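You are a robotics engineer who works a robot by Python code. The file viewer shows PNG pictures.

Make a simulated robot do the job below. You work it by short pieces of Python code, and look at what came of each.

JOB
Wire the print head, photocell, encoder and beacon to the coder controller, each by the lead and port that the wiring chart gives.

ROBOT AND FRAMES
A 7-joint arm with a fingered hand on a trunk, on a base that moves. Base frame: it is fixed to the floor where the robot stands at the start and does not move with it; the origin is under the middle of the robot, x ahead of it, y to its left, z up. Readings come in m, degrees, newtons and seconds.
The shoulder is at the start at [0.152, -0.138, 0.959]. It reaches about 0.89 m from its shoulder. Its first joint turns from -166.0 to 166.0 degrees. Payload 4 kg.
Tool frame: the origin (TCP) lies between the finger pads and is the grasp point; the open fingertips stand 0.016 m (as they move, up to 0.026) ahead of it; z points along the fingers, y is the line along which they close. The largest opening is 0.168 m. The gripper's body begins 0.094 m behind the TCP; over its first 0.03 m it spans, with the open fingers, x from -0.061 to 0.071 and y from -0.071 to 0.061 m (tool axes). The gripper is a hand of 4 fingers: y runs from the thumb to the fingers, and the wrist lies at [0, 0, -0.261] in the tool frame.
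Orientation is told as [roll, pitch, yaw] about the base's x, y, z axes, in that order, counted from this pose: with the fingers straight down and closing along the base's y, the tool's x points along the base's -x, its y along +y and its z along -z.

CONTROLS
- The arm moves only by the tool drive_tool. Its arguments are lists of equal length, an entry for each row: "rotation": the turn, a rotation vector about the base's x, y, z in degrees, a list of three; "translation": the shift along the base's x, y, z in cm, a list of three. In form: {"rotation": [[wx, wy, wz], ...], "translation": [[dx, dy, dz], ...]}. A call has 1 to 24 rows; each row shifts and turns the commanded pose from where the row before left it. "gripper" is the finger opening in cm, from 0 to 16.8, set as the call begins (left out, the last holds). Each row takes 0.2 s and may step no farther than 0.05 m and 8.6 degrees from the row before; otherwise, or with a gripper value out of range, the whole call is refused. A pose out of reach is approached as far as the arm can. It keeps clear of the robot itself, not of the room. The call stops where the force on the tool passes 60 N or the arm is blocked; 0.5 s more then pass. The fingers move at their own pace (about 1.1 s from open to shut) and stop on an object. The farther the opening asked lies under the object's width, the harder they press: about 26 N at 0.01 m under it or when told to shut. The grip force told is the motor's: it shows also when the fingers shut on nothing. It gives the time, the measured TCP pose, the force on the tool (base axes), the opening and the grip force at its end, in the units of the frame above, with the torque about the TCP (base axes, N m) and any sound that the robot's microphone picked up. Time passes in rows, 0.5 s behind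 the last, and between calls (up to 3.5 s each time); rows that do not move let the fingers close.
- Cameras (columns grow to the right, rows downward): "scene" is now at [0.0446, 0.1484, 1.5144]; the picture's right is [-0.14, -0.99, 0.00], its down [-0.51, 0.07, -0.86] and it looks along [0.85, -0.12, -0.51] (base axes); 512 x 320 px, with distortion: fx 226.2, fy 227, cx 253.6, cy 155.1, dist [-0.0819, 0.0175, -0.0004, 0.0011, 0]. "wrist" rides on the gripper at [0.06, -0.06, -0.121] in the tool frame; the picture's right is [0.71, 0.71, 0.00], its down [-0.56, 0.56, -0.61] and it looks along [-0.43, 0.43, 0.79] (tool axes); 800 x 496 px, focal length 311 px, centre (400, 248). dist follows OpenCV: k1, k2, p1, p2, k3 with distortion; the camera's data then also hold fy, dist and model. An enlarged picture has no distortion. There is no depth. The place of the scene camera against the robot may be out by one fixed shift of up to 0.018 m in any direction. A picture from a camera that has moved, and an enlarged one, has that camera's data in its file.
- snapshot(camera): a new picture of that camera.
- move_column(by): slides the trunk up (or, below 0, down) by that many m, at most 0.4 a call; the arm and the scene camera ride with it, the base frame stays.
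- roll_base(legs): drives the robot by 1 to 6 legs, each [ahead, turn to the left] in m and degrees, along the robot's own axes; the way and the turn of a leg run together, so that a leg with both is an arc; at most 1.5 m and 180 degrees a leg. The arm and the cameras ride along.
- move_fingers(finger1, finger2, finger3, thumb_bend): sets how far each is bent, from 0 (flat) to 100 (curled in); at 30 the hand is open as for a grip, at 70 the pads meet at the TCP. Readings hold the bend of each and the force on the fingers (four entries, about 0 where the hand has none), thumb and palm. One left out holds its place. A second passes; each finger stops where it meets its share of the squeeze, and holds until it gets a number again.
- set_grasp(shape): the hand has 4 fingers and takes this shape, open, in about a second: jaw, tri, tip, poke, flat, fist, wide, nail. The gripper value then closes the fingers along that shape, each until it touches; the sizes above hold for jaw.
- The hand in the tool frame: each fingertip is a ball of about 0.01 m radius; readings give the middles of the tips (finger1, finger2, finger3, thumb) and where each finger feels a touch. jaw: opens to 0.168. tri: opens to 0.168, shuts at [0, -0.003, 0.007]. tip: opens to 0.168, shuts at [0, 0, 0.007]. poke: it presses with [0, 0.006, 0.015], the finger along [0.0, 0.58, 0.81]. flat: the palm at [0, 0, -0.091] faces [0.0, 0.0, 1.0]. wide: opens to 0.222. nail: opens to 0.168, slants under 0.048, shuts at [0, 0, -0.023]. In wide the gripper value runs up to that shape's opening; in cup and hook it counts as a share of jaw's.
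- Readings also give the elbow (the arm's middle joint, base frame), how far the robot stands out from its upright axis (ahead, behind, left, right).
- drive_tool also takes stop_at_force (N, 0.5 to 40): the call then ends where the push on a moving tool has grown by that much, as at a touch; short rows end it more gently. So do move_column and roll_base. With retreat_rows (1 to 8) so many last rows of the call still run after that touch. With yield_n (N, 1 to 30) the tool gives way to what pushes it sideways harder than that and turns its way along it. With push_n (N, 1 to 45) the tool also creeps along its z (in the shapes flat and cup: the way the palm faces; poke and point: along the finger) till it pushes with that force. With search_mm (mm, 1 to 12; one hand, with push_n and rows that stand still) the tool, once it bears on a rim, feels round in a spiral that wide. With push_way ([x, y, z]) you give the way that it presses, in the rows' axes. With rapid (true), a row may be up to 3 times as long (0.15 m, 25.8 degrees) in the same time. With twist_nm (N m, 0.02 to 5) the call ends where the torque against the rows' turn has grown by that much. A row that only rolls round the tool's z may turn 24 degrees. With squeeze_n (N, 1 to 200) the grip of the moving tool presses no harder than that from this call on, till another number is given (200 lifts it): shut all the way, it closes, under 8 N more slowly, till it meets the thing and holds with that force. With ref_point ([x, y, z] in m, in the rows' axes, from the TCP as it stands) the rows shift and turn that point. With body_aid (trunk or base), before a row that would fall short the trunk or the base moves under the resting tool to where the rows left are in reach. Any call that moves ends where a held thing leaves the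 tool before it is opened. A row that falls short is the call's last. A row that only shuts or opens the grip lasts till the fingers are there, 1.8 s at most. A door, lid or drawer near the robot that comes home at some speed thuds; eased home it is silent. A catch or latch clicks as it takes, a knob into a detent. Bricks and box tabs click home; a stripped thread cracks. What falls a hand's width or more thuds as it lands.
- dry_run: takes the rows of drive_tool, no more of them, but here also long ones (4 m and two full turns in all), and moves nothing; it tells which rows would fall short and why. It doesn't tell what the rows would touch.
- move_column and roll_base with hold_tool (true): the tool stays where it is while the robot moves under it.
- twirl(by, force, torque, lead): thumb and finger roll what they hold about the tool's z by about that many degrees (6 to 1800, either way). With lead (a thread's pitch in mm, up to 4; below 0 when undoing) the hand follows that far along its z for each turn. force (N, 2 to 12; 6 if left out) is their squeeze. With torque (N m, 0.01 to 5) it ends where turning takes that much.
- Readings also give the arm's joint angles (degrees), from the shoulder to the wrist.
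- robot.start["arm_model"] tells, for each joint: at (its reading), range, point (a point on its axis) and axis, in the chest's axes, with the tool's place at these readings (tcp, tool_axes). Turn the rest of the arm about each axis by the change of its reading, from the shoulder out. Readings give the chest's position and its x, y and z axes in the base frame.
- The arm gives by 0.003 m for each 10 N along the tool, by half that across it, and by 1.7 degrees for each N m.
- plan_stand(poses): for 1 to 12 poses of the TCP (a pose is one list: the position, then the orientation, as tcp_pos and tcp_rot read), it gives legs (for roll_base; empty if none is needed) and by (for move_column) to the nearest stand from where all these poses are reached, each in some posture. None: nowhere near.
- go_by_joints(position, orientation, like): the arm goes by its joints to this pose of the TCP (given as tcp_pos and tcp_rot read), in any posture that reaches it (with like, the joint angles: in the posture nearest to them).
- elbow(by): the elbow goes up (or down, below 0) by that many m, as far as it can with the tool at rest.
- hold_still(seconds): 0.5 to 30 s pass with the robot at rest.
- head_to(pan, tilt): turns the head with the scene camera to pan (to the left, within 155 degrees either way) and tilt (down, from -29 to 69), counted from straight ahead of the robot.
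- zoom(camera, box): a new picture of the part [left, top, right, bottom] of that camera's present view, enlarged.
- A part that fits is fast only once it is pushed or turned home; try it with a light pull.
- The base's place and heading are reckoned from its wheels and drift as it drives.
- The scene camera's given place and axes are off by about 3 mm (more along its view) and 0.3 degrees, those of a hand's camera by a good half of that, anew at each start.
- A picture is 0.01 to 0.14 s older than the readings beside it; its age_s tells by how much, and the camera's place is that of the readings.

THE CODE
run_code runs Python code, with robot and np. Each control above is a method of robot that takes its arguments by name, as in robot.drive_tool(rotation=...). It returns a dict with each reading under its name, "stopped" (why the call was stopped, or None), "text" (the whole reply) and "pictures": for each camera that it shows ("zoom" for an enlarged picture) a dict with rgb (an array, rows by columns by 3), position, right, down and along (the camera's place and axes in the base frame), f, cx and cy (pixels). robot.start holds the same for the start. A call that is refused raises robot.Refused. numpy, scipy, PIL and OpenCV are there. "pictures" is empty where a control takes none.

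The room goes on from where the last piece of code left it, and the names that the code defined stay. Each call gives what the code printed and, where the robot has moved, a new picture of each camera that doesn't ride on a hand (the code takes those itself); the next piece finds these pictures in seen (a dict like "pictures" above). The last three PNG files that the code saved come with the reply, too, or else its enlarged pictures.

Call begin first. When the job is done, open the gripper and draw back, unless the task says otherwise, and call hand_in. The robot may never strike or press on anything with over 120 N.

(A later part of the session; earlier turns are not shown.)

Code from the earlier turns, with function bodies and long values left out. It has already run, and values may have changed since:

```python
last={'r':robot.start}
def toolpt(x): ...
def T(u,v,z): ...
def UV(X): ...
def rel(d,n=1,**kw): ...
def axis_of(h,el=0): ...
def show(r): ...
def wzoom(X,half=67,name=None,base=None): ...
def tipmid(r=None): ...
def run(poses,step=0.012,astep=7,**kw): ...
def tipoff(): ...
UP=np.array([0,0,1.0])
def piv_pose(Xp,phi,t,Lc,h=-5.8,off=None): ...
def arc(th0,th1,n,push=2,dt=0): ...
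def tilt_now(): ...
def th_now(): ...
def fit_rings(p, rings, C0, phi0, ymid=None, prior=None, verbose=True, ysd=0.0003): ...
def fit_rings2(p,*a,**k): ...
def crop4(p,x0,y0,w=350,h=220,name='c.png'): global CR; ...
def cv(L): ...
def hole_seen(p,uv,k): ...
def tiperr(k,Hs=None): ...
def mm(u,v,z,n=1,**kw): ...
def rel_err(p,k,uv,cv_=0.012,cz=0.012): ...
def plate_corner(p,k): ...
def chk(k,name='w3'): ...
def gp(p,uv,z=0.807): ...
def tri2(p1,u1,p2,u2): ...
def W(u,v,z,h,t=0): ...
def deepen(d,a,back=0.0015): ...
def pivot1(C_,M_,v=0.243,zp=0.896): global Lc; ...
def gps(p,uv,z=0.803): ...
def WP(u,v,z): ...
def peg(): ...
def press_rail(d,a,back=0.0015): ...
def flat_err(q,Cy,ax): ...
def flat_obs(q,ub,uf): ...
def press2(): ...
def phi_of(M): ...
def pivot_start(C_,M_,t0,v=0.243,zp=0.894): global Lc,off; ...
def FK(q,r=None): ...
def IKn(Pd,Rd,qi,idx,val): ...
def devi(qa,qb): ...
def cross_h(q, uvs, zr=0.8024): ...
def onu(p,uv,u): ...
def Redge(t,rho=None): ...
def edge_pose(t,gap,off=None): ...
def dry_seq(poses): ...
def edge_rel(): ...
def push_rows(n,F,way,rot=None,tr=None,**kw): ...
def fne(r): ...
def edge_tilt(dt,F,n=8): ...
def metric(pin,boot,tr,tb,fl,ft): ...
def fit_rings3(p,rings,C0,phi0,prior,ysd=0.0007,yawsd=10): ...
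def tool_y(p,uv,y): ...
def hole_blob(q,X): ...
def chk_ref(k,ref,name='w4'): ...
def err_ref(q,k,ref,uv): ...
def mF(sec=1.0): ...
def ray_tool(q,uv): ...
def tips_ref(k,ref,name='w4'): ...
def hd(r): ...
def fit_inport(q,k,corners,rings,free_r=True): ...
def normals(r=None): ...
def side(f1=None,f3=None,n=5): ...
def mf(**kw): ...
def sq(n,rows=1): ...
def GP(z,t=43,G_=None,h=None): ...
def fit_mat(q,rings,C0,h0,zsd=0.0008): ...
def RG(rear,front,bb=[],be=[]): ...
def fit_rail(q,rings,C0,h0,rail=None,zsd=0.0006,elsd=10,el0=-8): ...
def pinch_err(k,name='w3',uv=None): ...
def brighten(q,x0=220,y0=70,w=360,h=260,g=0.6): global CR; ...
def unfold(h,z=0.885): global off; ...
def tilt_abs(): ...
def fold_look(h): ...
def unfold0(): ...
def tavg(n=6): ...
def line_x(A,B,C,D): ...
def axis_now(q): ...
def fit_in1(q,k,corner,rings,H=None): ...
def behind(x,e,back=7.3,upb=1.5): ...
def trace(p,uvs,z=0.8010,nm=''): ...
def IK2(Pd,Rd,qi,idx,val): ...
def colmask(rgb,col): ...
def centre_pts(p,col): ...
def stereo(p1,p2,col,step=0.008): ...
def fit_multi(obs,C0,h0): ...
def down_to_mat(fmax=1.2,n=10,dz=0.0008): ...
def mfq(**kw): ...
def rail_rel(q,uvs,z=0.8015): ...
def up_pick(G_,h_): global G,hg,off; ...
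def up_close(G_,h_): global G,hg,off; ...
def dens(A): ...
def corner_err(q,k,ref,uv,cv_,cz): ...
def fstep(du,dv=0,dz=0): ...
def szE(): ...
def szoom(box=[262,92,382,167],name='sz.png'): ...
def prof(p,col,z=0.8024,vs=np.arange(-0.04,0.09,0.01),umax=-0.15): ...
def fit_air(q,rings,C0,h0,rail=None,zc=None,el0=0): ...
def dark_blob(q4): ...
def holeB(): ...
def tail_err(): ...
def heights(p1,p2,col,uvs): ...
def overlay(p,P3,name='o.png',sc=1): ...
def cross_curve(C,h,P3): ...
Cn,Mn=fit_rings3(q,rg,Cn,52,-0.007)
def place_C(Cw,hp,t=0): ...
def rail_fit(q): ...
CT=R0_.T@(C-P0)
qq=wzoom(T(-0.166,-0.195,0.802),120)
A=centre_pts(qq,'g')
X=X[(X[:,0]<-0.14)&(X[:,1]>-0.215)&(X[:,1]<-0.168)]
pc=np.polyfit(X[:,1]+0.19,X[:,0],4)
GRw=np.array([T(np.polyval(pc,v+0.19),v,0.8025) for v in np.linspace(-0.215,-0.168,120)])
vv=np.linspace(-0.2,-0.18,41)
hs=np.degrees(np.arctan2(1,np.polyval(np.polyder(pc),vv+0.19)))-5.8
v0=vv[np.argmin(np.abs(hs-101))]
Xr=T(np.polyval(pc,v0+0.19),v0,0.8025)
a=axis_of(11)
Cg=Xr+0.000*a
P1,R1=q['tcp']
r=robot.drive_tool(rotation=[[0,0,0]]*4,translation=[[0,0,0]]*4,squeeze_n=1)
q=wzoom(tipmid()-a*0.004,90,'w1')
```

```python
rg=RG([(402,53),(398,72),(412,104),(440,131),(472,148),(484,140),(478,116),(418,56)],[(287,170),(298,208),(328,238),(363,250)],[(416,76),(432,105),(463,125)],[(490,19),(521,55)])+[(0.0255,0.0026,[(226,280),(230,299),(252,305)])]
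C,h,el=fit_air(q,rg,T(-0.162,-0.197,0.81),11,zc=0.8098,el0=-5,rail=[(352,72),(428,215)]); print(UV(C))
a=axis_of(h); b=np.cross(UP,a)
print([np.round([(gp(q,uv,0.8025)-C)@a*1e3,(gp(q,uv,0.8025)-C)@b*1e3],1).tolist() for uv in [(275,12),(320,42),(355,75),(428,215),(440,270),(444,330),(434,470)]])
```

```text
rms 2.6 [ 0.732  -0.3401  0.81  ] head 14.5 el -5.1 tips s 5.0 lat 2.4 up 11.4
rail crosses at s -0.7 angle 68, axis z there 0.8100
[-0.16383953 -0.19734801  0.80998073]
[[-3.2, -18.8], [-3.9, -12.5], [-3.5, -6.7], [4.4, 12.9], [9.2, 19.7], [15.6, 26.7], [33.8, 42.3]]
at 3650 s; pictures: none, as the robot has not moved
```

```python
Cr,hr,elr=C.copy(),h,el
rel([0,0,0.02],4); off=np.array([0,0,0.007])
run([W(-0.18,-0.2,0.89,11)],step=0.015,astep=4)
mf(finger2=57,thumb_bend=57); sq(200); side(f1=100,f3=0); mfq(finger2=64,thumb_bend=64.3)
off=tipoff(); a=axis_of(hr); G=Cr-0.013*a; hg=10.5
run([GP(0.87,20),GP(0.855,35)],step=0.012,astep=6); print(last['r']['joint angles'])
side(f3=56,n=14)
run([GP(0.826,35)],step=0.008,astep=6); print(last['r']['joint angles'])
last['r']=robot.hold_still(seconds=0.5)
q=wzoom(Cr,90,'w2')
```

```text
t 3651.6 pos [0.7408, -0.3364, 0.8463] rot [-0.1, 5.3, 12.0] F [-0.3, -0.6, 0.1] M [-0.04, 0.01, -0.01] w 0.103 gf 0.1 stop None
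[13.0, 56.0, 13.0, 56.0] [0.0001, 0.0387, 0.0071] [0.0001, -0.0394, 0.0064] [0.0, 0.1, 0.0, 0.1, 0.0, 0.1] None F [0.4, 1.3, -0.1]
[99.0, 56.0, 0.0, 56.0] [[-0.0242, -0.0002, -0.05], [0.0001, 0.0387, 0.0071], [-0.1256, 0.0, -0.0145], [0.0001, -0.0394, 0.0064]] [0.0, 0.0, 0.0, 0.0, 0.1, 0.1] None
 b 63.0 64.0 tips [0.0244, 0.0072] [-0.0215, 0.0071] ff 0.0 0.0 touch [] F [0.1, 0.4, 0.4] z 0.8957
[79.4, -46.5, 24.1, 115.3, -26.0, 13.9, -125.5]
[100.0, 64.0, 55.0, 64.0] [[-0.0229, -0.0005, -0.0524], [0.0006, 0.0221, 0.0065], [-0.0391, 0.0, 0.0065], [-0.0001, -0.0215, 0.0071]] [0.1, 0.1, 0.0, 0.0, 0.0, 0.0] None
[79.1, -46.4, 28.4, 116.1, -25.6, 9.4, -127.7]
at 3668 s; pictures: scene, w2.png
```

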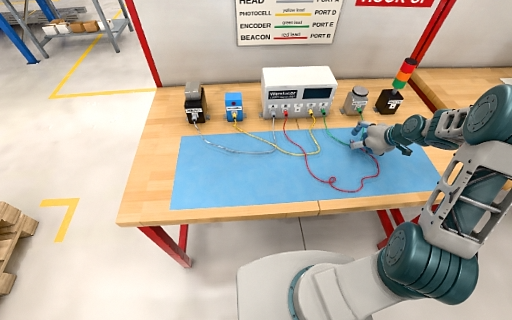

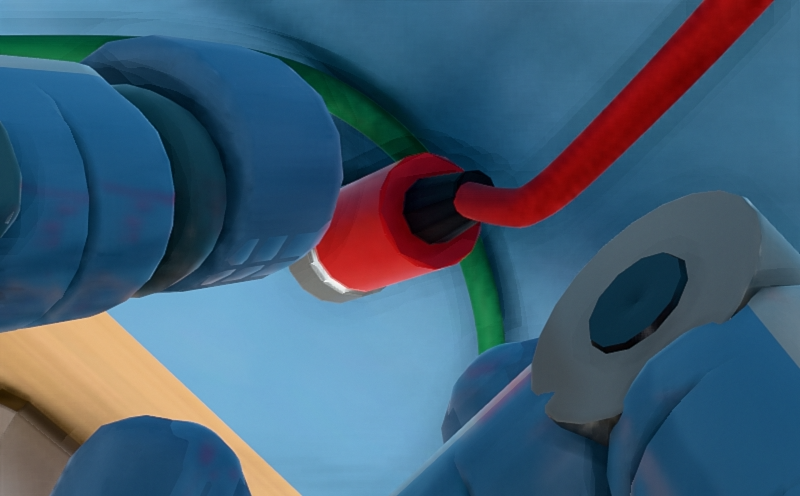

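```python
rg=RG([(425,153),(397,162),(381,188),(381,225),(398,255),(432,268),(460,258),(479,232),(463,172),(447,158)],[(315,250),(325,272),(347,289)],[(432,177),(411,184),(403,205),(409,231),(430,244)],[(462,172),(454,198),(478,170),(493,183)])
C2,h2,el2=fit_air(q,rg,Cr,hr,zc=0.810,el0=-5)
a=axis_of(hr); b=np.cross(UP,a)
print([np.round([(gp(q,uv,0.8022)-C2)@a*1e3,(gp(q,uv,0.8022)-C2)@b*1e3],1).tolist() for uv in [(320,85),(365,115),(405,148),(473,262),(486,305),(490,340)]])
G=C2-0.0125*a
d=G-tipmid(); d[2]=0.8165-tipmid()[2]; rel(d,4)
down_to_mat(); show(last['r'])
last['r']=robot.hold_still(seconds=0.5)
q=wzoom(C2,90,'w2'); flat_err(q,C2,a)
```

```text
rms 1.0 [ 0.7327 -0.34    0.81  ] head 15.6 el -6.5 tips s -15.6 lat 0.2 up 15.1
[[-2.2, -17.7], [-3.5, -11.3], [-3.6, -4.7], [6.9, 15.3], [13.5, 23.1], [20.5, 29.5]]
t 3669.1 pos [0.7188, -0.3467, 0.8218] rot [0.1, -35.1, 10.4] F [0.3, -0.3, -1.1] M [-0.01, 0.0, 0.0] w 0.0523 gf 0.1 stop None
z 0.8123 [0.0, 0.4, 0.0, 0.0, 0.2, 0.0] [None, [0.0057, 0.0233, 0.018], None, None]
 b 64.0 64.0 tips [0.0221, 0.0065] [-0.0215, 0.0071] ff 0.4 0.2 touch [[0.0057, 0.0233, 0.018]] F [-1.0, 0.3, 1.1] z 0.818
tips at s -12.3 lat -0.6 z 0.8120
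at 3672 s; pictures: scene, w2.png
```

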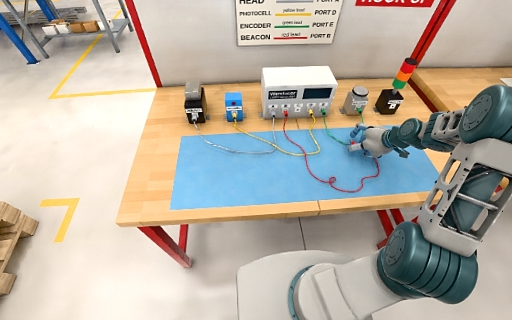

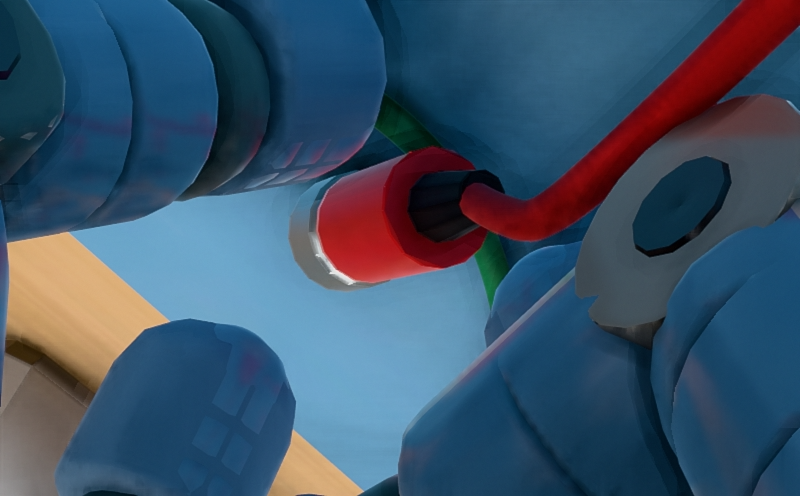

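```python
a=axis_of(12)
r=robot.drive_tool(rotation=[[0,0,0]]*5,translation=[[0,0,0.04],(a*0.2).tolist(),(a*0.2).tolist(),(a*0.15).tolist(),[0,0,0]]); last['r']=r; show(r)
last['r']=robot.hold_still(seconds=0.5)
q=wzoom(tipmid(),70,'w2'); flat_err(q,C2,axis_of(hr))
```

```text
b 64.0 64.0 tips [0.0221, 0.0065] [-0.0215, 0.0071] ff 0.3 0.1 touch [[0.0057, 0.0234, 0.0185]] F [-0.6, -0.2, 0.5] z 0.8175
tips at s -10.0 lat -1.2 z 0.8112
at 3673 s; pictures: scene, w2.png
```

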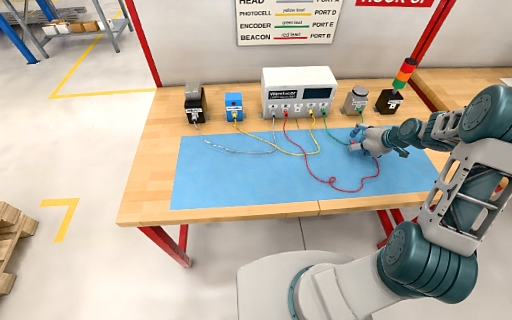

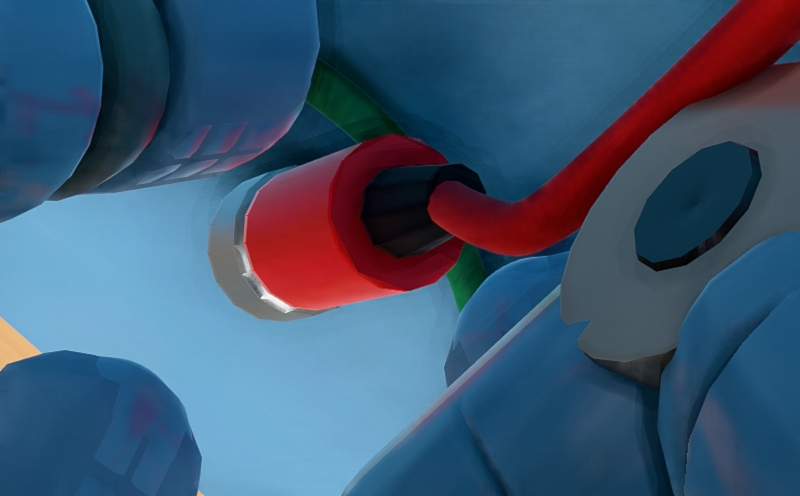

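```python
def inhand(q,rg,phi=42,s0=-0.008):
    global Cn,Mn
    Cn,Mn=fit_rings3(q,rg,Cn,phi,s0,ysd=0.004); e=(np.array([0,0,0.007])-Cn)@Mn; print('pinch centre rel plug s,lat,up',(e*1e3).round(1)); P,R=q['tcp']; return P+R@Cn,R@Mn[:,0]
rg=RG([(395,135),(358,145),(336,175),(329,212),(340,255),(370,283),(408,291),(442,279),(463,248),(440,152),(420,140)],[(275,175),(253,198),(245,235),(255,275),(280,302),(305,309)],[(400,167),(373,176),(360,203),(367,237),(395,258)],[(440,168),(429,205),(462,164),(480,178)])
Cw,aw=inhand(q,rg)
a=aw*[1,1,0]; a/=np.linalg.norm(a); b=np.cross(UP,a)
print(Cw,[np.round([(gp(q,uv,0.8022)-Cw)@a*1e3,(gp(q,uv,0.8022)-Cw)@b*1e3],1).tolist() for uv in [(320,85),(375,125),(463,265),(470,290)]])
```

```text
rms 0.7 [ 0.2  0.1  0.6 -0.6] C [-0.0062  0.0021  0.0132] pitch 41.9 yaw 5.6 pinch s -9.2 off 0.5 pin [-0.0262  0.0048  0.0312]
pinch centre rel plug s,lat,up [-8.9 -1.3  0.5]
[ 0.731793   -0.34023394  0.80957771] [[-4.4, -10.5], [-4.8, -4.2], [6.2, 14.6], [9.5, 18.0]]
at 3673 s; pictures: none, as the robot has not moved
```

```python
r=robot.drive_tool(rotation=[[0,0,0]]*5,translation=[[0,0,0.05],(a*0.15+b*0.05).tolist(),(a*0.12+b*0.05).tolist(),[0,0,0],[0,0,0]]); last['r']=r; show(r)
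sq(7); mfq(finger2=66,thumb_bend=66.5)
last['r']=robot.hold_still(seconds=0.5)
q=wzoom(tipmid(),70,'w2')
```

```text
b 64.0 64.0 tips [0.0221, 0.0065] [-0.0215, 0.0071] ff 0.0 0.0 touch [] F [-0.4, -0.2, 0.2] z 0.8175
 b 66.0 66.0 tips [0.019, 0.0077] [-0.0179, 0.0061] ff 0.1 0.0 touch [] F [0.4, -0.3, -0.1] z 0.8176
at 3677 s; pictures: scene, w2.png
```

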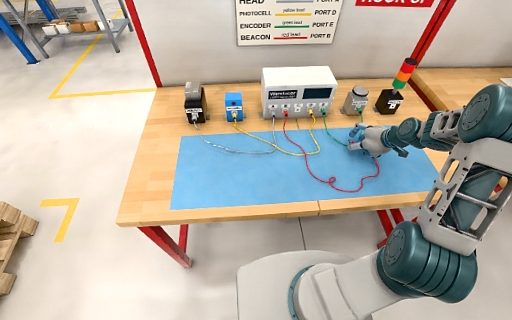

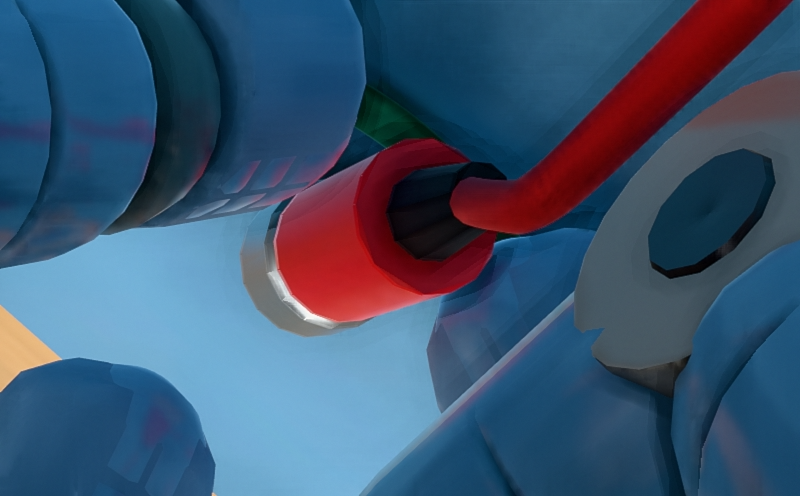

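```python
rg=RG([(420,139),(383,150),(361,180),(355,220),(368,262),(400,289),(437,295),(470,280),(492,250),(468,158),(445,144)],[(293,200),(275,240),(283,280),(310,310),(338,322)],[(425,169),(398,180),(387,208),(394,240),(422,259)],[(462,167),(450,200),(488,163),(505,178)])
Cw,aw=inhand(q,rg,42,-0.007)
a=aw*[1,1,0]; a/=np.linalg.norm(a); b=np.cross(UP,a)
print(Cw,[np.round([(gp(q,uv,0.8022)-Cw)@a*1e3,(gp(q,uv,0.8022)-Cw)@b*1e3],1).tolist() for uv in [(370,108),(410,133)]])
```

```text
rms 0.8 [ 0.4  0.5  0.9 -0.8] C [-0.0052  0.0033  0.0134] pitch 41.0 yaw 8.7 pinch s -8.6 off 1.9 pin [-0.0254  0.0074  0.0309]
pinch centre rel plug s,lat,up [-8.6 -2.   1.4]
[ 0.73168581 -0.33707304  0.80991153] [[-4.4, -7.8], [-5.0, -3.5]]
at 3677 s; pictures: none, as the robot has not moved
```

```python
sq(200); mfq(finger2=64.5,thumb_bend=64.8)
r=robot.drive_tool(rotation=[[0,0,0],[0,0,0],[0,0,2],[0,0,2],[0,0,0]],translation=[[0,0,0.15],[0,0,0.15],(a*0.1).tolist(),(a*0.1).tolist(),[0,0,0]]); last['r']=r; show(r)
last['r']=robot.hold_still(seconds=0.5)
q=wzoom(tipmid(),70,'w2')
```

```text
b 64.0 64.0 tips [0.0225, 0.0064] [-0.0222, 0.007] ff 0.0 0.0 touch [] F [0.4, 0.2, -0.6] z 0.8175
 b 64.0 64.0 tips [0.0225, 0.0064] [-0.0222, 0.007] ff 0.0 0.1 touch [] F [-0.6, 0.4, -0.4] z 0.8195
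at 3679 s; pictures: scene, w2.png
```

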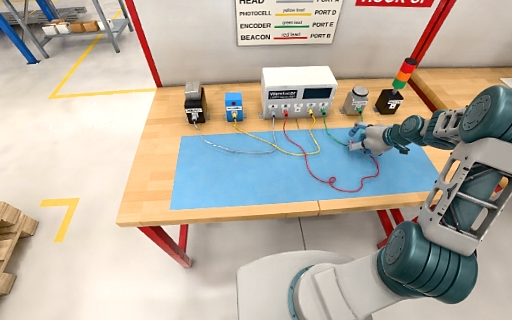

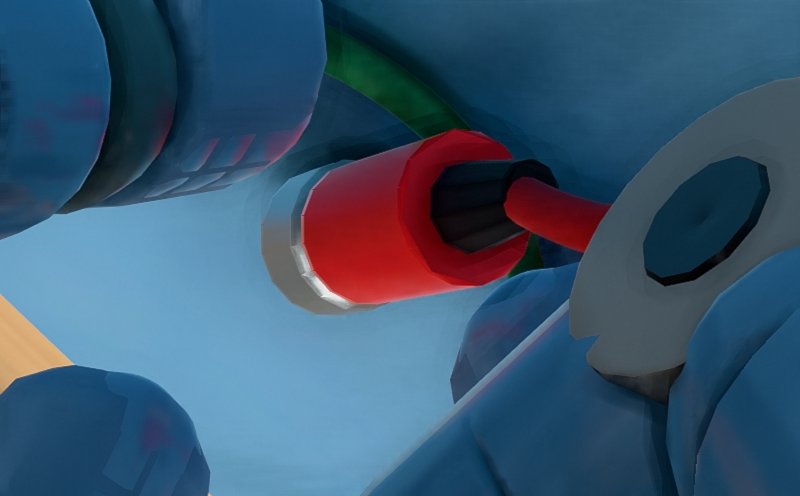

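```python
rg=RG([(460,129),(425,140),(403,170),(397,210),(408,250),(436,279),(474,286),(508,274),(527,247),(508,150),(485,134)],[(335,168),(310,192),(300,230),(310,270),(335,296),(360,304)],[(468,160),(442,170),(430,198),(437,232),(465,253)],[(512,163),(503,205),(535,159),(553,173)])
Cw,aw=inhand(q,rg,42,-0.006)
a=aw*[1,1,0]; a/=np.linalg.norm(a); b=np.cross(UP,a)
print(Cw,np.degrees(np.arctan2(a[1],a[0])),[np.round([(gp(q,uv,0.8022)-Cw)@a*1e3,(gp(q,uv,0.8022)-Cw)@b*1e3],1).tolist() for uv in [(335,50),(390,85),(440,123),(528,255)]])
```

```text
rms 0.7 [0.9 1.  0.4 0. ] C [-0.0013  0.0041  0.0135] pitch 41.5 yaw 4.1 pinch s -6.0 off 4.1 pin [-0.0215  0.006   0.0314]
pinch centre rel plug s,lat,up [-5.6 -3.7  4. ]
[ 0.72999316 -0.33560907  0.8104913 ] 18.626631551997647 [[-1.4, -14.9], [-2.7, -9.1], [-3.1, -3.2], [5.4, 15.1]]
at 3679 s; pictures: none, as the robot has not moved
```

```python
r=robot.drive_tool(rotation=[[0,0,0]]*3,translation=[(b*0.3+a*0.08+UP*0.03).tolist(),[0,0,0],[0,0,0]]); last['r']=r; show(r)
sq(7); mfq(finger2=66.3,thumb_bend=66.6); mfq(finger2=72,thumb_bend=68.3)
if min(last['r']['finger forces'][1],last['r']['finger forces'][4])<1.2: mfq(finger2=72)
q=wzoom(tipmid(),70,'w2')
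```

```text
b 64.0 64.0 tips [0.0225, 0.0064] [-0.0222, 0.007] ff 0.0 0.1 touch [] F [0.4, 0.2, 0.3] z 0.8218
 b 66.0 66.0 tips [0.0185, 0.0073] [-0.0173, 0.0067] ff 0.1 0.0 touch [] F [-0.2, 0.2, 0.2] z 0.8216
 b 67.0 68.0 tips [0.0148, 0.0084] [-0.0139, 0.0071] ff 1.2 0.8 touch [[0.0017, 0.0072, 0.0101], [0.002, -0.0065, 0.0085]] F [0.4, 1.1, 0.8] z 0.8218
 b 68.0 67.0 tips [0.0132, 0.0079] [-0.0145, 0.0065] ff 2.0 1.5 touch [[0.0019, 0.0056, 0.0101], [0.0017, -0.0073, 0.0096]] F [-0.5, 0.3, 0.7] z 0.8218
at 3684 s; pictures: scene, w2.png
```

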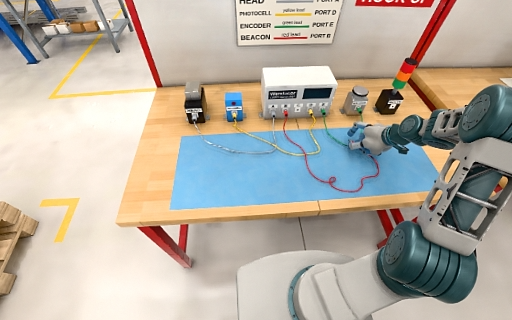

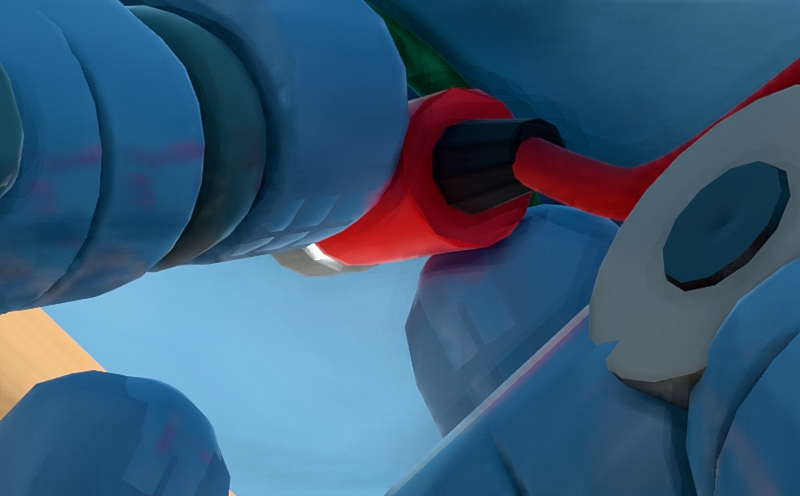

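```python
q0=q
r=robot.drive_tool(rotation=[[0,0,0]]*8,translation=[[0,0,0.12],[0,0,0.12]]+[(-a*0.13-b*0.2).tolist()]*3+[[0,0,0],[0,0,-0.15],[0,0,0]]); last['r']=r; show(r)
q=wzoom(tipmid(),70,'w2'); print(((q['tcp'][0]-q0['tcp'][0])@np.c_[a,b,UP]*1e3).round(1)); w=wzoom(tipmid(),130,'w1')
```

```text
b 70.0 69.0 tips [0.0106, 0.0055] [-0.013, 0.0069] ff 2.8 2.7 touch [[0.0019, 0.0052, 0.0117], [0.0027, -0.0052, 0.0098]] F [-0.7, -0.5, 1.5] z 0.824
[-5.3 -8.1  1.8]
at 3685 s; pictures: scene, w2.png, w1.png
```

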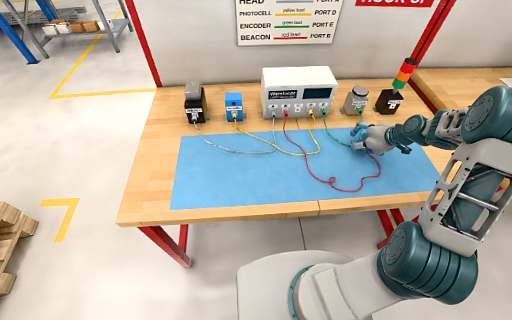

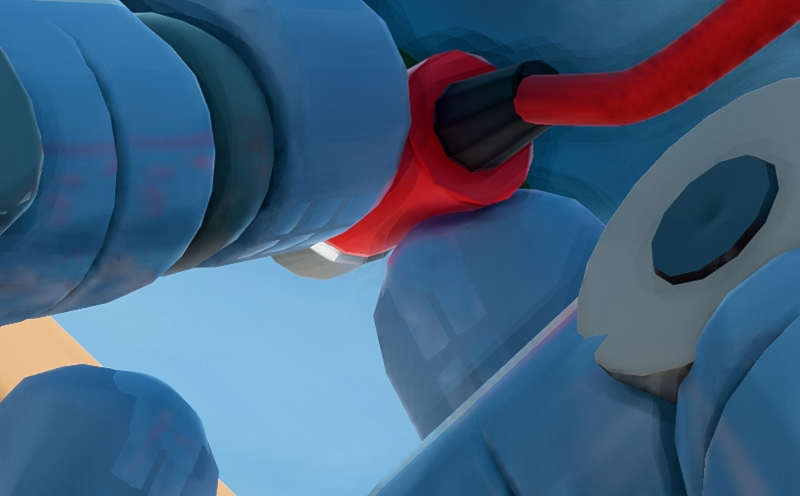

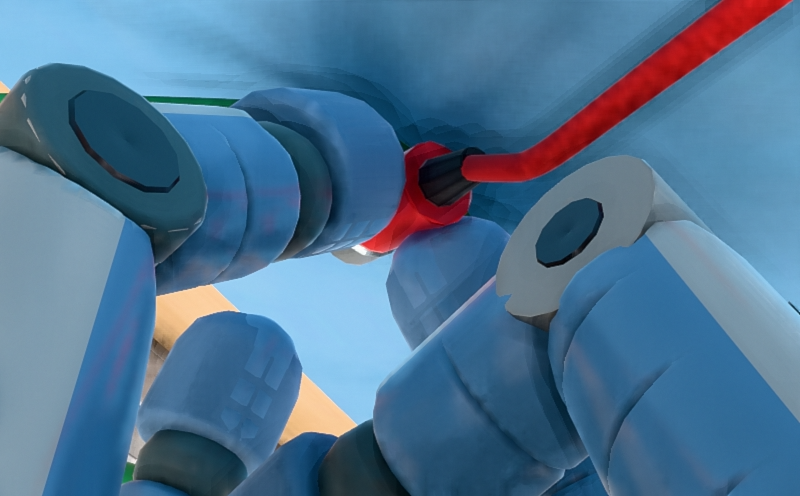

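```python
sq(200); mfq(finger2=67.5,thumb_bend=67.6); mfq(finger2=66,thumb_bend=66.4); last['r']=robot.hold_still(seconds=0.7)
q=wzoom(tipmid(),80,'w2')
```

```text
b 67.0 67.0 tips [0.0158, 0.0078] [-0.0156, 0.0072] ff 0.1 0.0 touch [] F [0.3, -0.2, 0.0] z 0.8229
 b 66.0 66.0 tips [0.0177, 0.007] [-0.0183, 0.0071] ff 0.0 0.1 touch [] F [0.1, -1.0, -0.5] z 0.8229
at 3688 s; pictures: scene, w2.png
```

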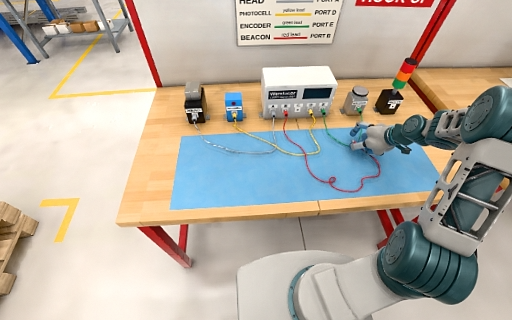

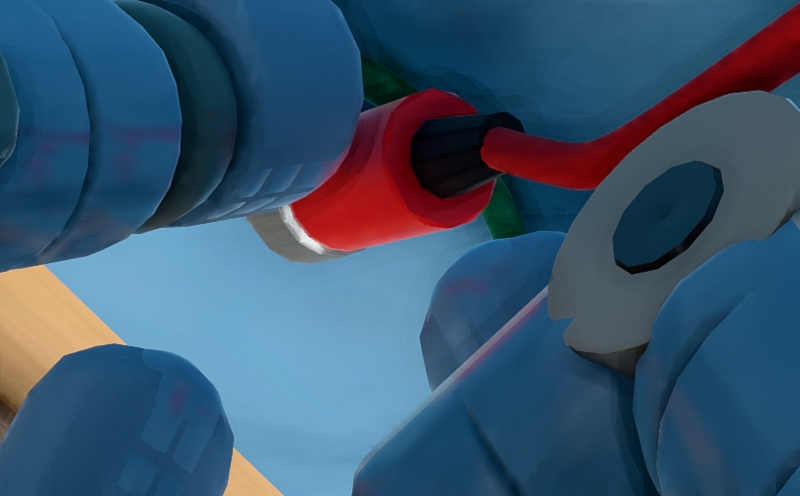

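```python
rg=RG([(435,89),(405,99),(386,127),(382,163),(393,198),(419,222),(452,227),(478,214),(494,187),(477,110),(456,94)],[(290,206),(300,228),(325,249),(347,251)],[(445,117),(422,123),(411,146),(417,178),(441,198)],[(490,116),(480,152),(508,112),(522,127)])
Cw,aw=inhand(q,rg,40,-0.005)
a=aw*[1,1,0]; a/=np.linalg.norm(a); b=np.cross(UP,a)
print(Cw,np.degrees(np.arctan2(a[1],a[0])),np.degrees(np.arcsin(aw[2])),[np.round([(gp(q,uv,0.8022)-Cw)@a*1e3,(gp(q,uv,0.8022)-Cw)@b*1e3],1).tolist() for uv in [(367,78),(398,94),(497,200),(508,232)]])
```

```text
rms 1.0 [-0.1  1.6  0.1 -0.1] C [-0.     -0.0006  0.0153] pitch 38.2 yaw 0.9 pinch s -5.2 off 6.4 pin [-0.0212 -0.0002  0.032 ]
pinch centre rel plug s,lat,up [-5.1  0.7  6.5]
[ 0.7298512  -0.345054    0.81037658] 15.340931549696993 -3.234990485969436 [[1.2, -6.7], [-0.4, -3.4], [2.5, 14.4], [6.1, 19.5]]
at 3688 s; pictures: none, as the robot has not moved
```

```python
off=tipoff(); P_,R_=q['tcp']; tm=P_+R_@off; G=tm-a*0.0022-b*0.0003; hg=15
run([GP(tm[2]-0.001,36),GP(0.8145,37)],step=0.002,astep=2)
down_to_mat(dz=0.0006); show(last['r'])
last['r']=robot.hold_still(seconds=0.5)
q=wzoom(tipmid(),70,'w2')
```

```text
z 0.8134 [0.0, 1.3, 0.0, 0.1, 0.8, 0.0] [None, [0.0064, 0.0179, 0.0177], None, [0.0059, -0.0177, 0.0178]]
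 b 66.0 66.0 tips [0.0177, 0.007] [-0.0177, 0.0058] ff 1.3 0.8 touch [[0.0064, 0.0179, 0.0177], [0.0059, -0.0177, 0.0178]] F [0.1, 1.4, 1.8] z 0.8185
at 3692 s; pictures: scene, w2.png
```

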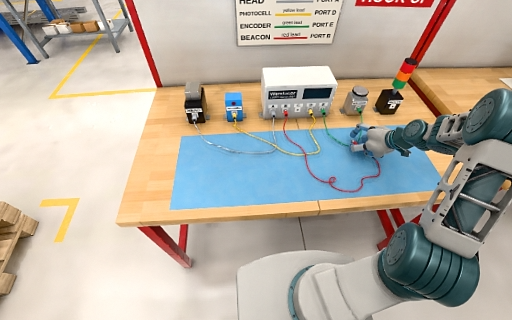

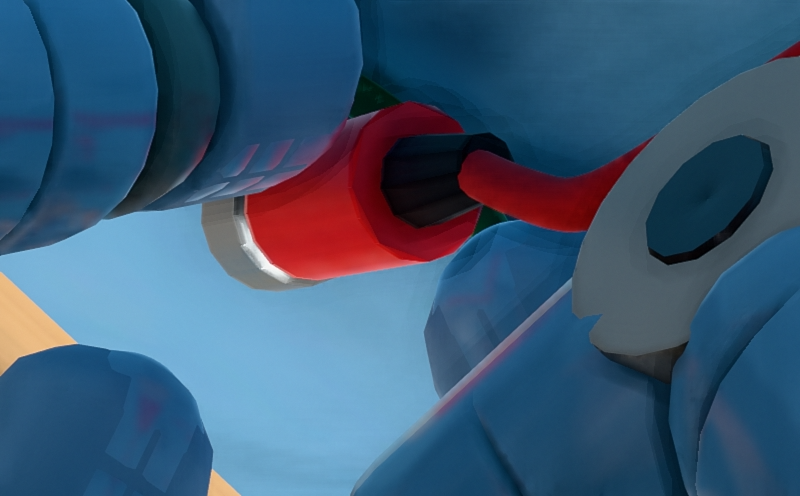

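```python
rg=RG([(412,101),(380,111),(357,140),(349,178),(358,218),(383,247),(420,261),(452,253),(474,230),(460,123),(438,108)],[(245,200),(250,230),(270,262),(300,279)],[(425,135),(398,140),(383,163),(383,192),(396,217),(419,228)],[(468,135),(458,180),(490,132),(508,147)])
Cw,aw=inhand(q,rg,40,-0.007)
a=aw*[1,1,0]; a/=np.linalg.norm(a); b=np.cross(UP,a)
print(Cw,np.degrees(np.arctan2(a[1],a[0])),np.degrees(np.arcsin(aw[2])),[np.round([(gp(q,uv,0.8022)-Cw)@a*1e3,(gp(q,uv,0.8022)-Cw)@b*1e3],1).tolist() for uv in [(368,97),(490,215)]])
```

```text
rms 0.5 [-0.1  0.4  0.2  0.3] C [-0.004  -0.0002  0.0126] pitch 39.5 yaw 1.6 pinch s -6.4 off 1.6 pin [-0.0248  0.0006  0.0298]
pinch centre rel plug s,lat,up [-6.6  0.4  1.8]
[ 0.73010731 -0.34413264  0.8096307 ] 16.406127014526334 -2.5181378230934732 [[-1.7, -4.8], [0.5, 13.0]]
at 3692 s; pictures: none, as the robot has not moved
```

```python
for i in range(8):
    r=robot.drive_tool(rotation=[[0,0,0]]*2,translation=[[0,0,0.03],[0,0,0]]); last['r']=r; ff=r['finger forces']; print(ff,r['tcp_pos'][2])
    if max(ff[1],ff[4])<0.45: break
sq(200); side(f3=60,n=4); sq(2)
for i in range(8):
    r=robot.move_fingers(finger3=65.5); last['r']=r; print(r['bend'],r['fingertips'][2],r['finger forces'],r.get('touch'))
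    if r['finger forces'][2]>0.3: break
last['r']=robot.hold_still(seconds=0.5)
q=wzoom(tipmid(),70,'w2')
```

```text
[0.1, 0.0, 0.0, 0.0, 1.7, 0.0] 0.8188
[0.0, 0.0, 0.0, 0.0, 0.1, 0.0] 0.8186
[100.0, 66.0, 60.0, 66.0] [[-0.0229, -0.0005, -0.0524], [-0.0011, 0.0181, 0.0064], [-0.0305, -0.0003, 0.0073], [0.0008, -0.0178, 0.0061]] [0.1, 0.1, 0.1, 0.1, 0.1, 0.1] None
[100.0, 66.0, 61.0, 66.0] [-0.0289, 0.0001, 0.0072] [0.0, 0.0, 0.0, 0.0, 0.1, 0.1] None
[100.0, 66.0, 62.0, 66.0] [-0.028, 0.0003, 0.0074] [0.1, 0.0, 0.0, 0.0, 0.1, 0.1] None
[100.0, 66.0, 63.0, 66.0] [-0.0241, 0.0006, 0.0061] [0.1, 0.0, 0.1, 0.1, 0.0, 0.0] None
[100.0, 66.0, 63.0, 66.0] [-0.0238, -0.0002, 0.0066] [0.0, 0.1, 0.3, 0.2, 0.1, 0.1] [None, None, [-0.0167, -0.0013, 0.0139], None]
[100.0, 66.0, 64.0, 66.0] [-0.0227, -0.0005, 0.0071] [0.0, 0.0, 0.5, 0.1, 0.1, 0.1] [None, None, [-0.0155, -0.0014, 0.014], None]
at 3703 s; pictures: scene, w2.png
```

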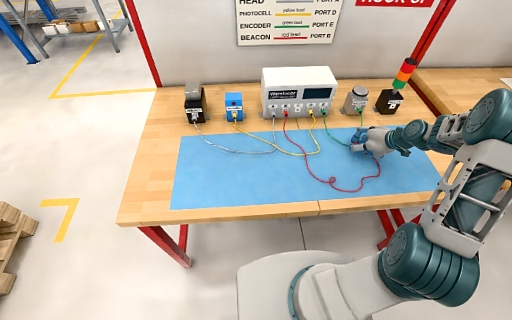

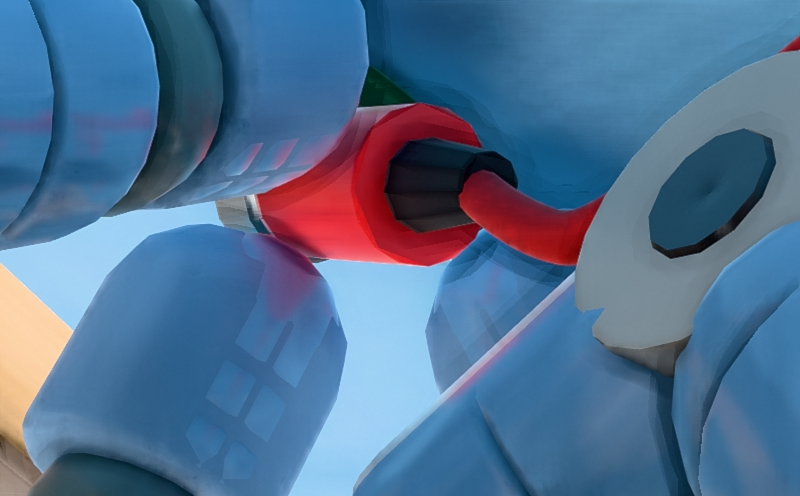

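```python
rg=RG([(420,102),(386,113),(361,142),(351,180),(358,222),(383,253),(422,266),(455,256),(478,230),(470,126),(448,109)],[(256,196),(263,218),(275,238)],[(432,138),(404,143),(387,166),(385,196),(396,220),(420,233)],[(480,150),(463,165),(459,200),(502,153),(514,170)])
Cw,aw=inhand(q,rg,46,-0.0065)
a=aw*[1,1,0]; a/=np.linalg.norm(a); b=np.cross(UP,a)
print(Cw,np.degrees(np.arctan2(a[1],a[0])),np.degrees(np.arcsin(aw[2])),[np.round([(gp(q,uv,0.8022)-Cw)@a*1e3,(gp(q,uv,0.8022)-Cw)@b*1e3],1).tolist() for uv in [(378,92)]])
```

```text
rms 0.7 [-0.1  0.4 -0.1  0.1] C [-0.0028 -0.0008  0.0115] pitch 47.0 yaw -1.1 pinch s -6.3 off 1.6 pin [-0.0212 -0.0013  0.0313]
pinch centre rel plug s,lat,up [-5.2  0.7  1. ]
[ 0.72878097 -0.34477394  0.80964389] 13.740509382078876 -10.020367402774436 [[-0.8, -3.9]]
at 3703 s; pictures: none, as the robot has not moved
```

```python
r=robot.move_fingers(finger3=64); last['r']=r; print(r['bend'],r['finger forces'])
sq(7); mfq(finger2=72,thumb_bend=68.2); print(last['r']['finger forces'])
q=wzoom(tipmid(),70,'w2')
```

```text
[100.0, 66.0, 63.0, 66.0] [0.0, 0.0, 0.2, 0.0, 0.1, 0.1]
 b 66.0 68.0 tips [0.0156, 0.0074] [-0.0128, 0.0062] ff 2.7 1.9 touch [[0.0026, 0.0119, 0.0117], [-0.0161, -0.0002, 0.0127], [-0.0002, -0.0058, 0.0074]] F [0.2, -0.4, 0.2] z 0.8179
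[0.0, 2.7, 0.4, 0.0, 1.9, 0.0]
at 3706 s; pictures: scene, w2.png
```

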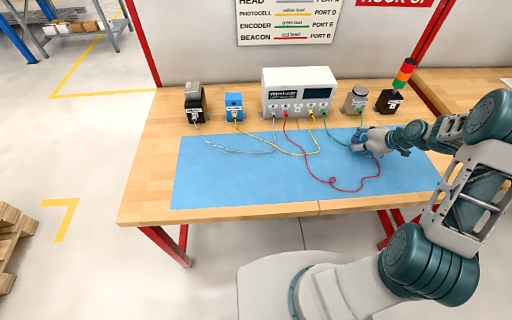

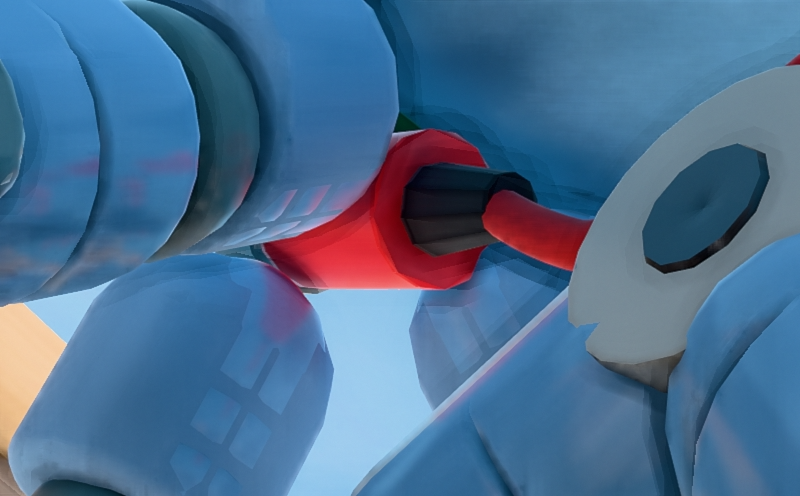

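```python
r=robot.move_fingers(finger3=62); last['r']=r; show(r); print(r['bend'],r['finger forces'])
rel([0,0,0.002],2); show(last['r'])
sq(9); mfq(finger2=72)
if min(last['r']['finger forces'][1],last['r']['finger forces'][4])<3: mfq(finger2=72)
rel([0,0,0.006],3); show(last['r'])
tavg(5)
q=wzoom(tipmid(),67,'w2'); brighten(q,240,100,360,260)
```

```text
b 67.0 67.0 tips [0.0156, 0.0074] [-0.0152, 0.0068] ff 1.7 0.3 touch [[0.0041, 0.0127, 0.0154], [-0.0003, -0.0076, 0.0085]] F [-0.3, 0.0, 1.1] z 0.8178
[100.0, 67.0, 62.0, 67.0] [0.1, 1.7, 0.0, 0.1, 0.3, 0.0]
t 3707.9 pos [0.72, -0.347, 0.8199] rot [0.3, -37.0, 14.7] F [-0.3, -0.1, 0.5] M [-0.02, 0.0, 0.01] w 0.0504 gf 1.7 stop None
 b 66.0 69.0 tips [0.0171, 0.008] [-0.0122, 0.0066] ff 1.8 1.8 touch [[0.0015, 0.0085, 0.0075], [0.0, -0.0047, 0.0073]] F [-0.3, -0.1, 0.5] z 0.8199
 b 67.0 68.0 tips [0.0163, 0.0086] [-0.013, 0.0061] ff 3.2 3.1 touch [[0.0009, 0.0077, 0.0087], [0.0011, -0.0058, 0.0079]] F [-0.8, 0.3, -0.6] z 0.82
t 3711.1 pos [0.719, -0.3472, 0.8252] rot [0.3, -37.0, 14.7] F [0.5, -0.6, 0.4] M [0.02, 0.01, 0.0] w 0.0483 gf 4.0 stop None
 b 65.0 68.0 tips [0.0184, 0.0094] [-0.0107, 0.0046] ff 3.7 3.6 touch [[0.0007, 0.0103, 0.0088], [0.0006, -0.0023, 0.008]] F [0.5, -0.6, 0.4] z 0.8252
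touch [[0.9, 9.9, 9.2], [0.9, -3.0, 8.3]] tips [[-0.1, 18.4, 9.4], [0.3, -10.7, 4.6]] off [-0.7 -2.8] [0.1, 3.7, 0.0, 0.1, 3.7, 0.0]
at 3713 s; pictures: scene, w2.png, c.png
```

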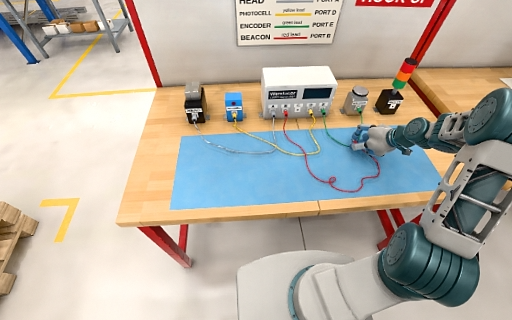

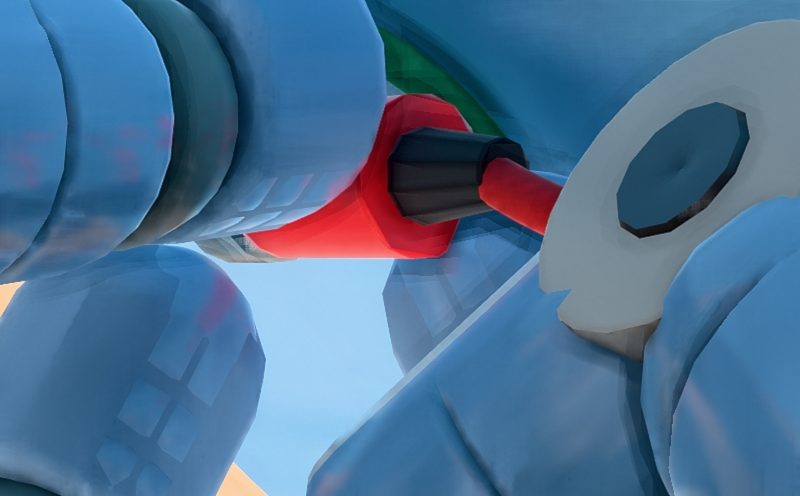

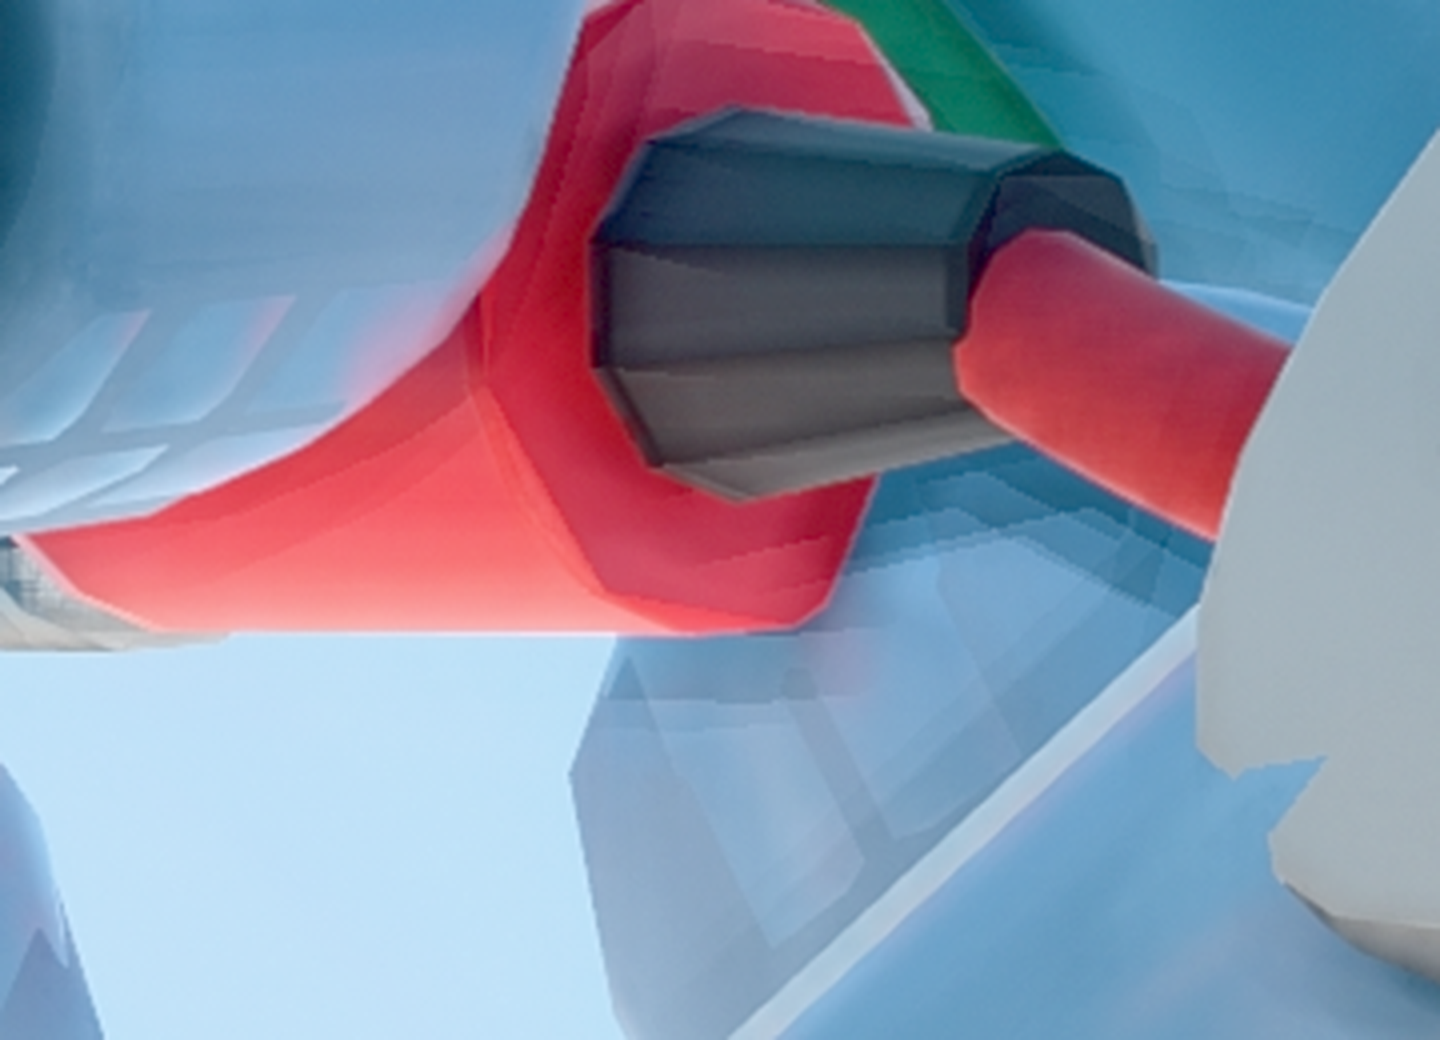

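```python
rg=RG(cv([(585,15),(860,22),(930,120),(828,610),(795,632),(700,634),(595,595),(510,500),(470,385)]),cv([(18,540),(75,595),(160,632)]),cv([(735,105),(645,140),(590,240),(592,365),(650,465),(742,503)]),cv([(1060,150),(990,175),(950,245),(945,335),(1125,180),(1155,250)]))
Cw,aw=inhand(q,rg,46,-0.006); q0=q
last['r']=robot.hold_still(seconds=3); show(last['r'])
q=wzoom(toolpt(np.array([0,0.002,0.007])),67,'w2')
```

```text
rms 0.7 [-0.2  0.5 -0.6  0.3] C [-0.0027  0.0024  0.0119] pitch 40.6 yaw -6.0 pinch s -5.4 off 1.9 pin [-0.0231 -0.0004  0.0293]
pinch centre rel plug s,lat,up [-5.  -3.   1.9]
 b 65.0 68.0 tips [0.0184, 0.0094] [-0.0107, 0.0046] ff 3.6 3.7 touch [[0.0011, 0.0096, 0.009], [-0.0003, -0.0031, 0.0078]] F [-0.3, 0.7, -0.2] z 0.8253
at 3716 s; pictures: scene, w2.png
```

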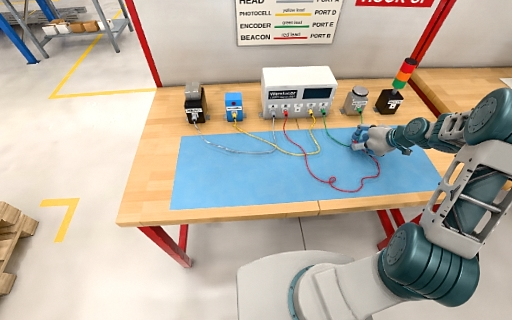

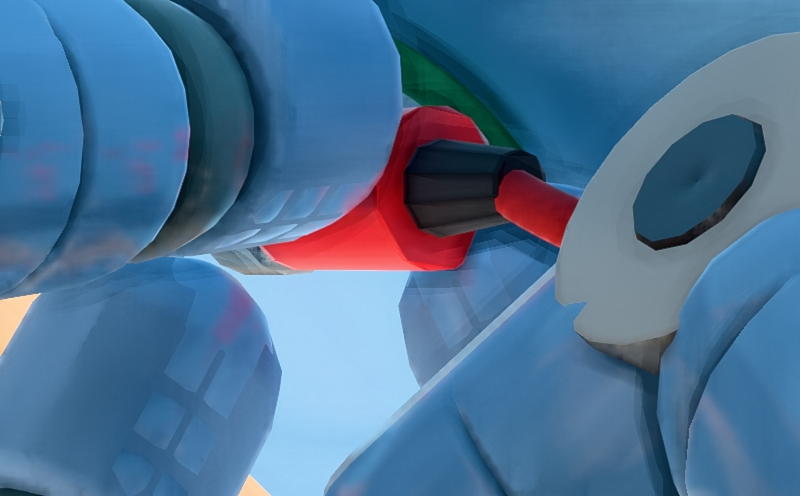

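```python
P,R=q['tcp']; Cw=P+R@Cn; aw=R@Mn[:,0]; a=aw*[1,1,0]; a/=np.linalg.norm(a); b=np.cross(UP,a)
print(Cw,UV(Cw),np.degrees(np.arctan2(a[1],a[0])),[np.round([(gp(q,uv,0.802)-Cw)@a*1e3,(gp(q,uv,0.802)-Cw)@b*1e3],1).tolist() for uv in [(408,66),(458,100),(503,140)]])
qq=wzoom(tipmid(),140,'w1')
```

```text
[ 0.72817248 -0.34319893  0.81676157] [-0.16731083 -0.20085191  0.81676157] 8.784195808337852 [[3.8, -0.1], [1.8, 5.2], [1.2, 11.3]]
at 3716 s; pictures: w1.png
```

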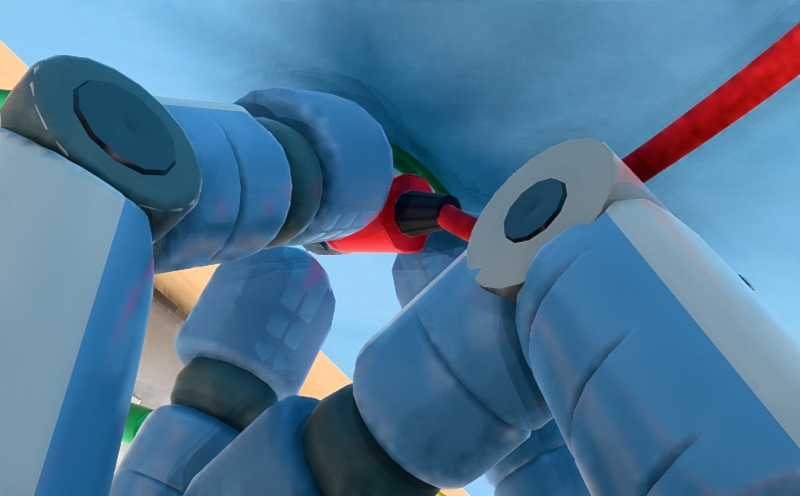

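```python
r=robot.drive_tool(rotation=[[0,0,0]]*3,translation=[(b*0.2).tolist(),(b*0.2).tolist(),[0,0,0]]); last['r']=r
rel([0,0,-0.0085],10,stop_at_force=0.8); show(last['r'])
q=wzoom(tipmid(),70,'w0')
sq(200); mfq(finger2=65.2,thumb_bend=67.6); last['r']=robot.hold_still(seconds=0.7); show(last['r'])
q=wzoom(tipmid(),70,'w2')
```

```text
t 3718.7 pos [0.7194, -0.3427, 0.8195] rot [0.3, -37.0, 14.7] F [-0.8, 0.8, 0.5] M [0.03, -0.02, -0.03] w 0.0528 gf 1.1 stop stopped in row 9: the force on the tool changed by as much as was asked; the commanded pose now lies on the row's line, as far along as the tool got
 b 68.0 67.0 tips [0.0124, 0.0072] [-0.0194, 0.0074] ff 0.2 0.1 touch [] F [-0.8, 0.8, 0.5] z 0.8195
 b 65.0 67.0 tips [0.02, 0.0078] [-0.0149, 0.0059] ff 0.0 0.1 touch [] F [-0.1, 0.4, 0.6] z 0.8194
 b 65.0 67.0 tips [0.02, 0.0078] [-0.0152, 0.0072] ff 0.0 0.0 touch [] F [0.5, -0.1, -1.1] z 0.8194
at 3722 s; pictures: scene, w0.png, w2.png
```

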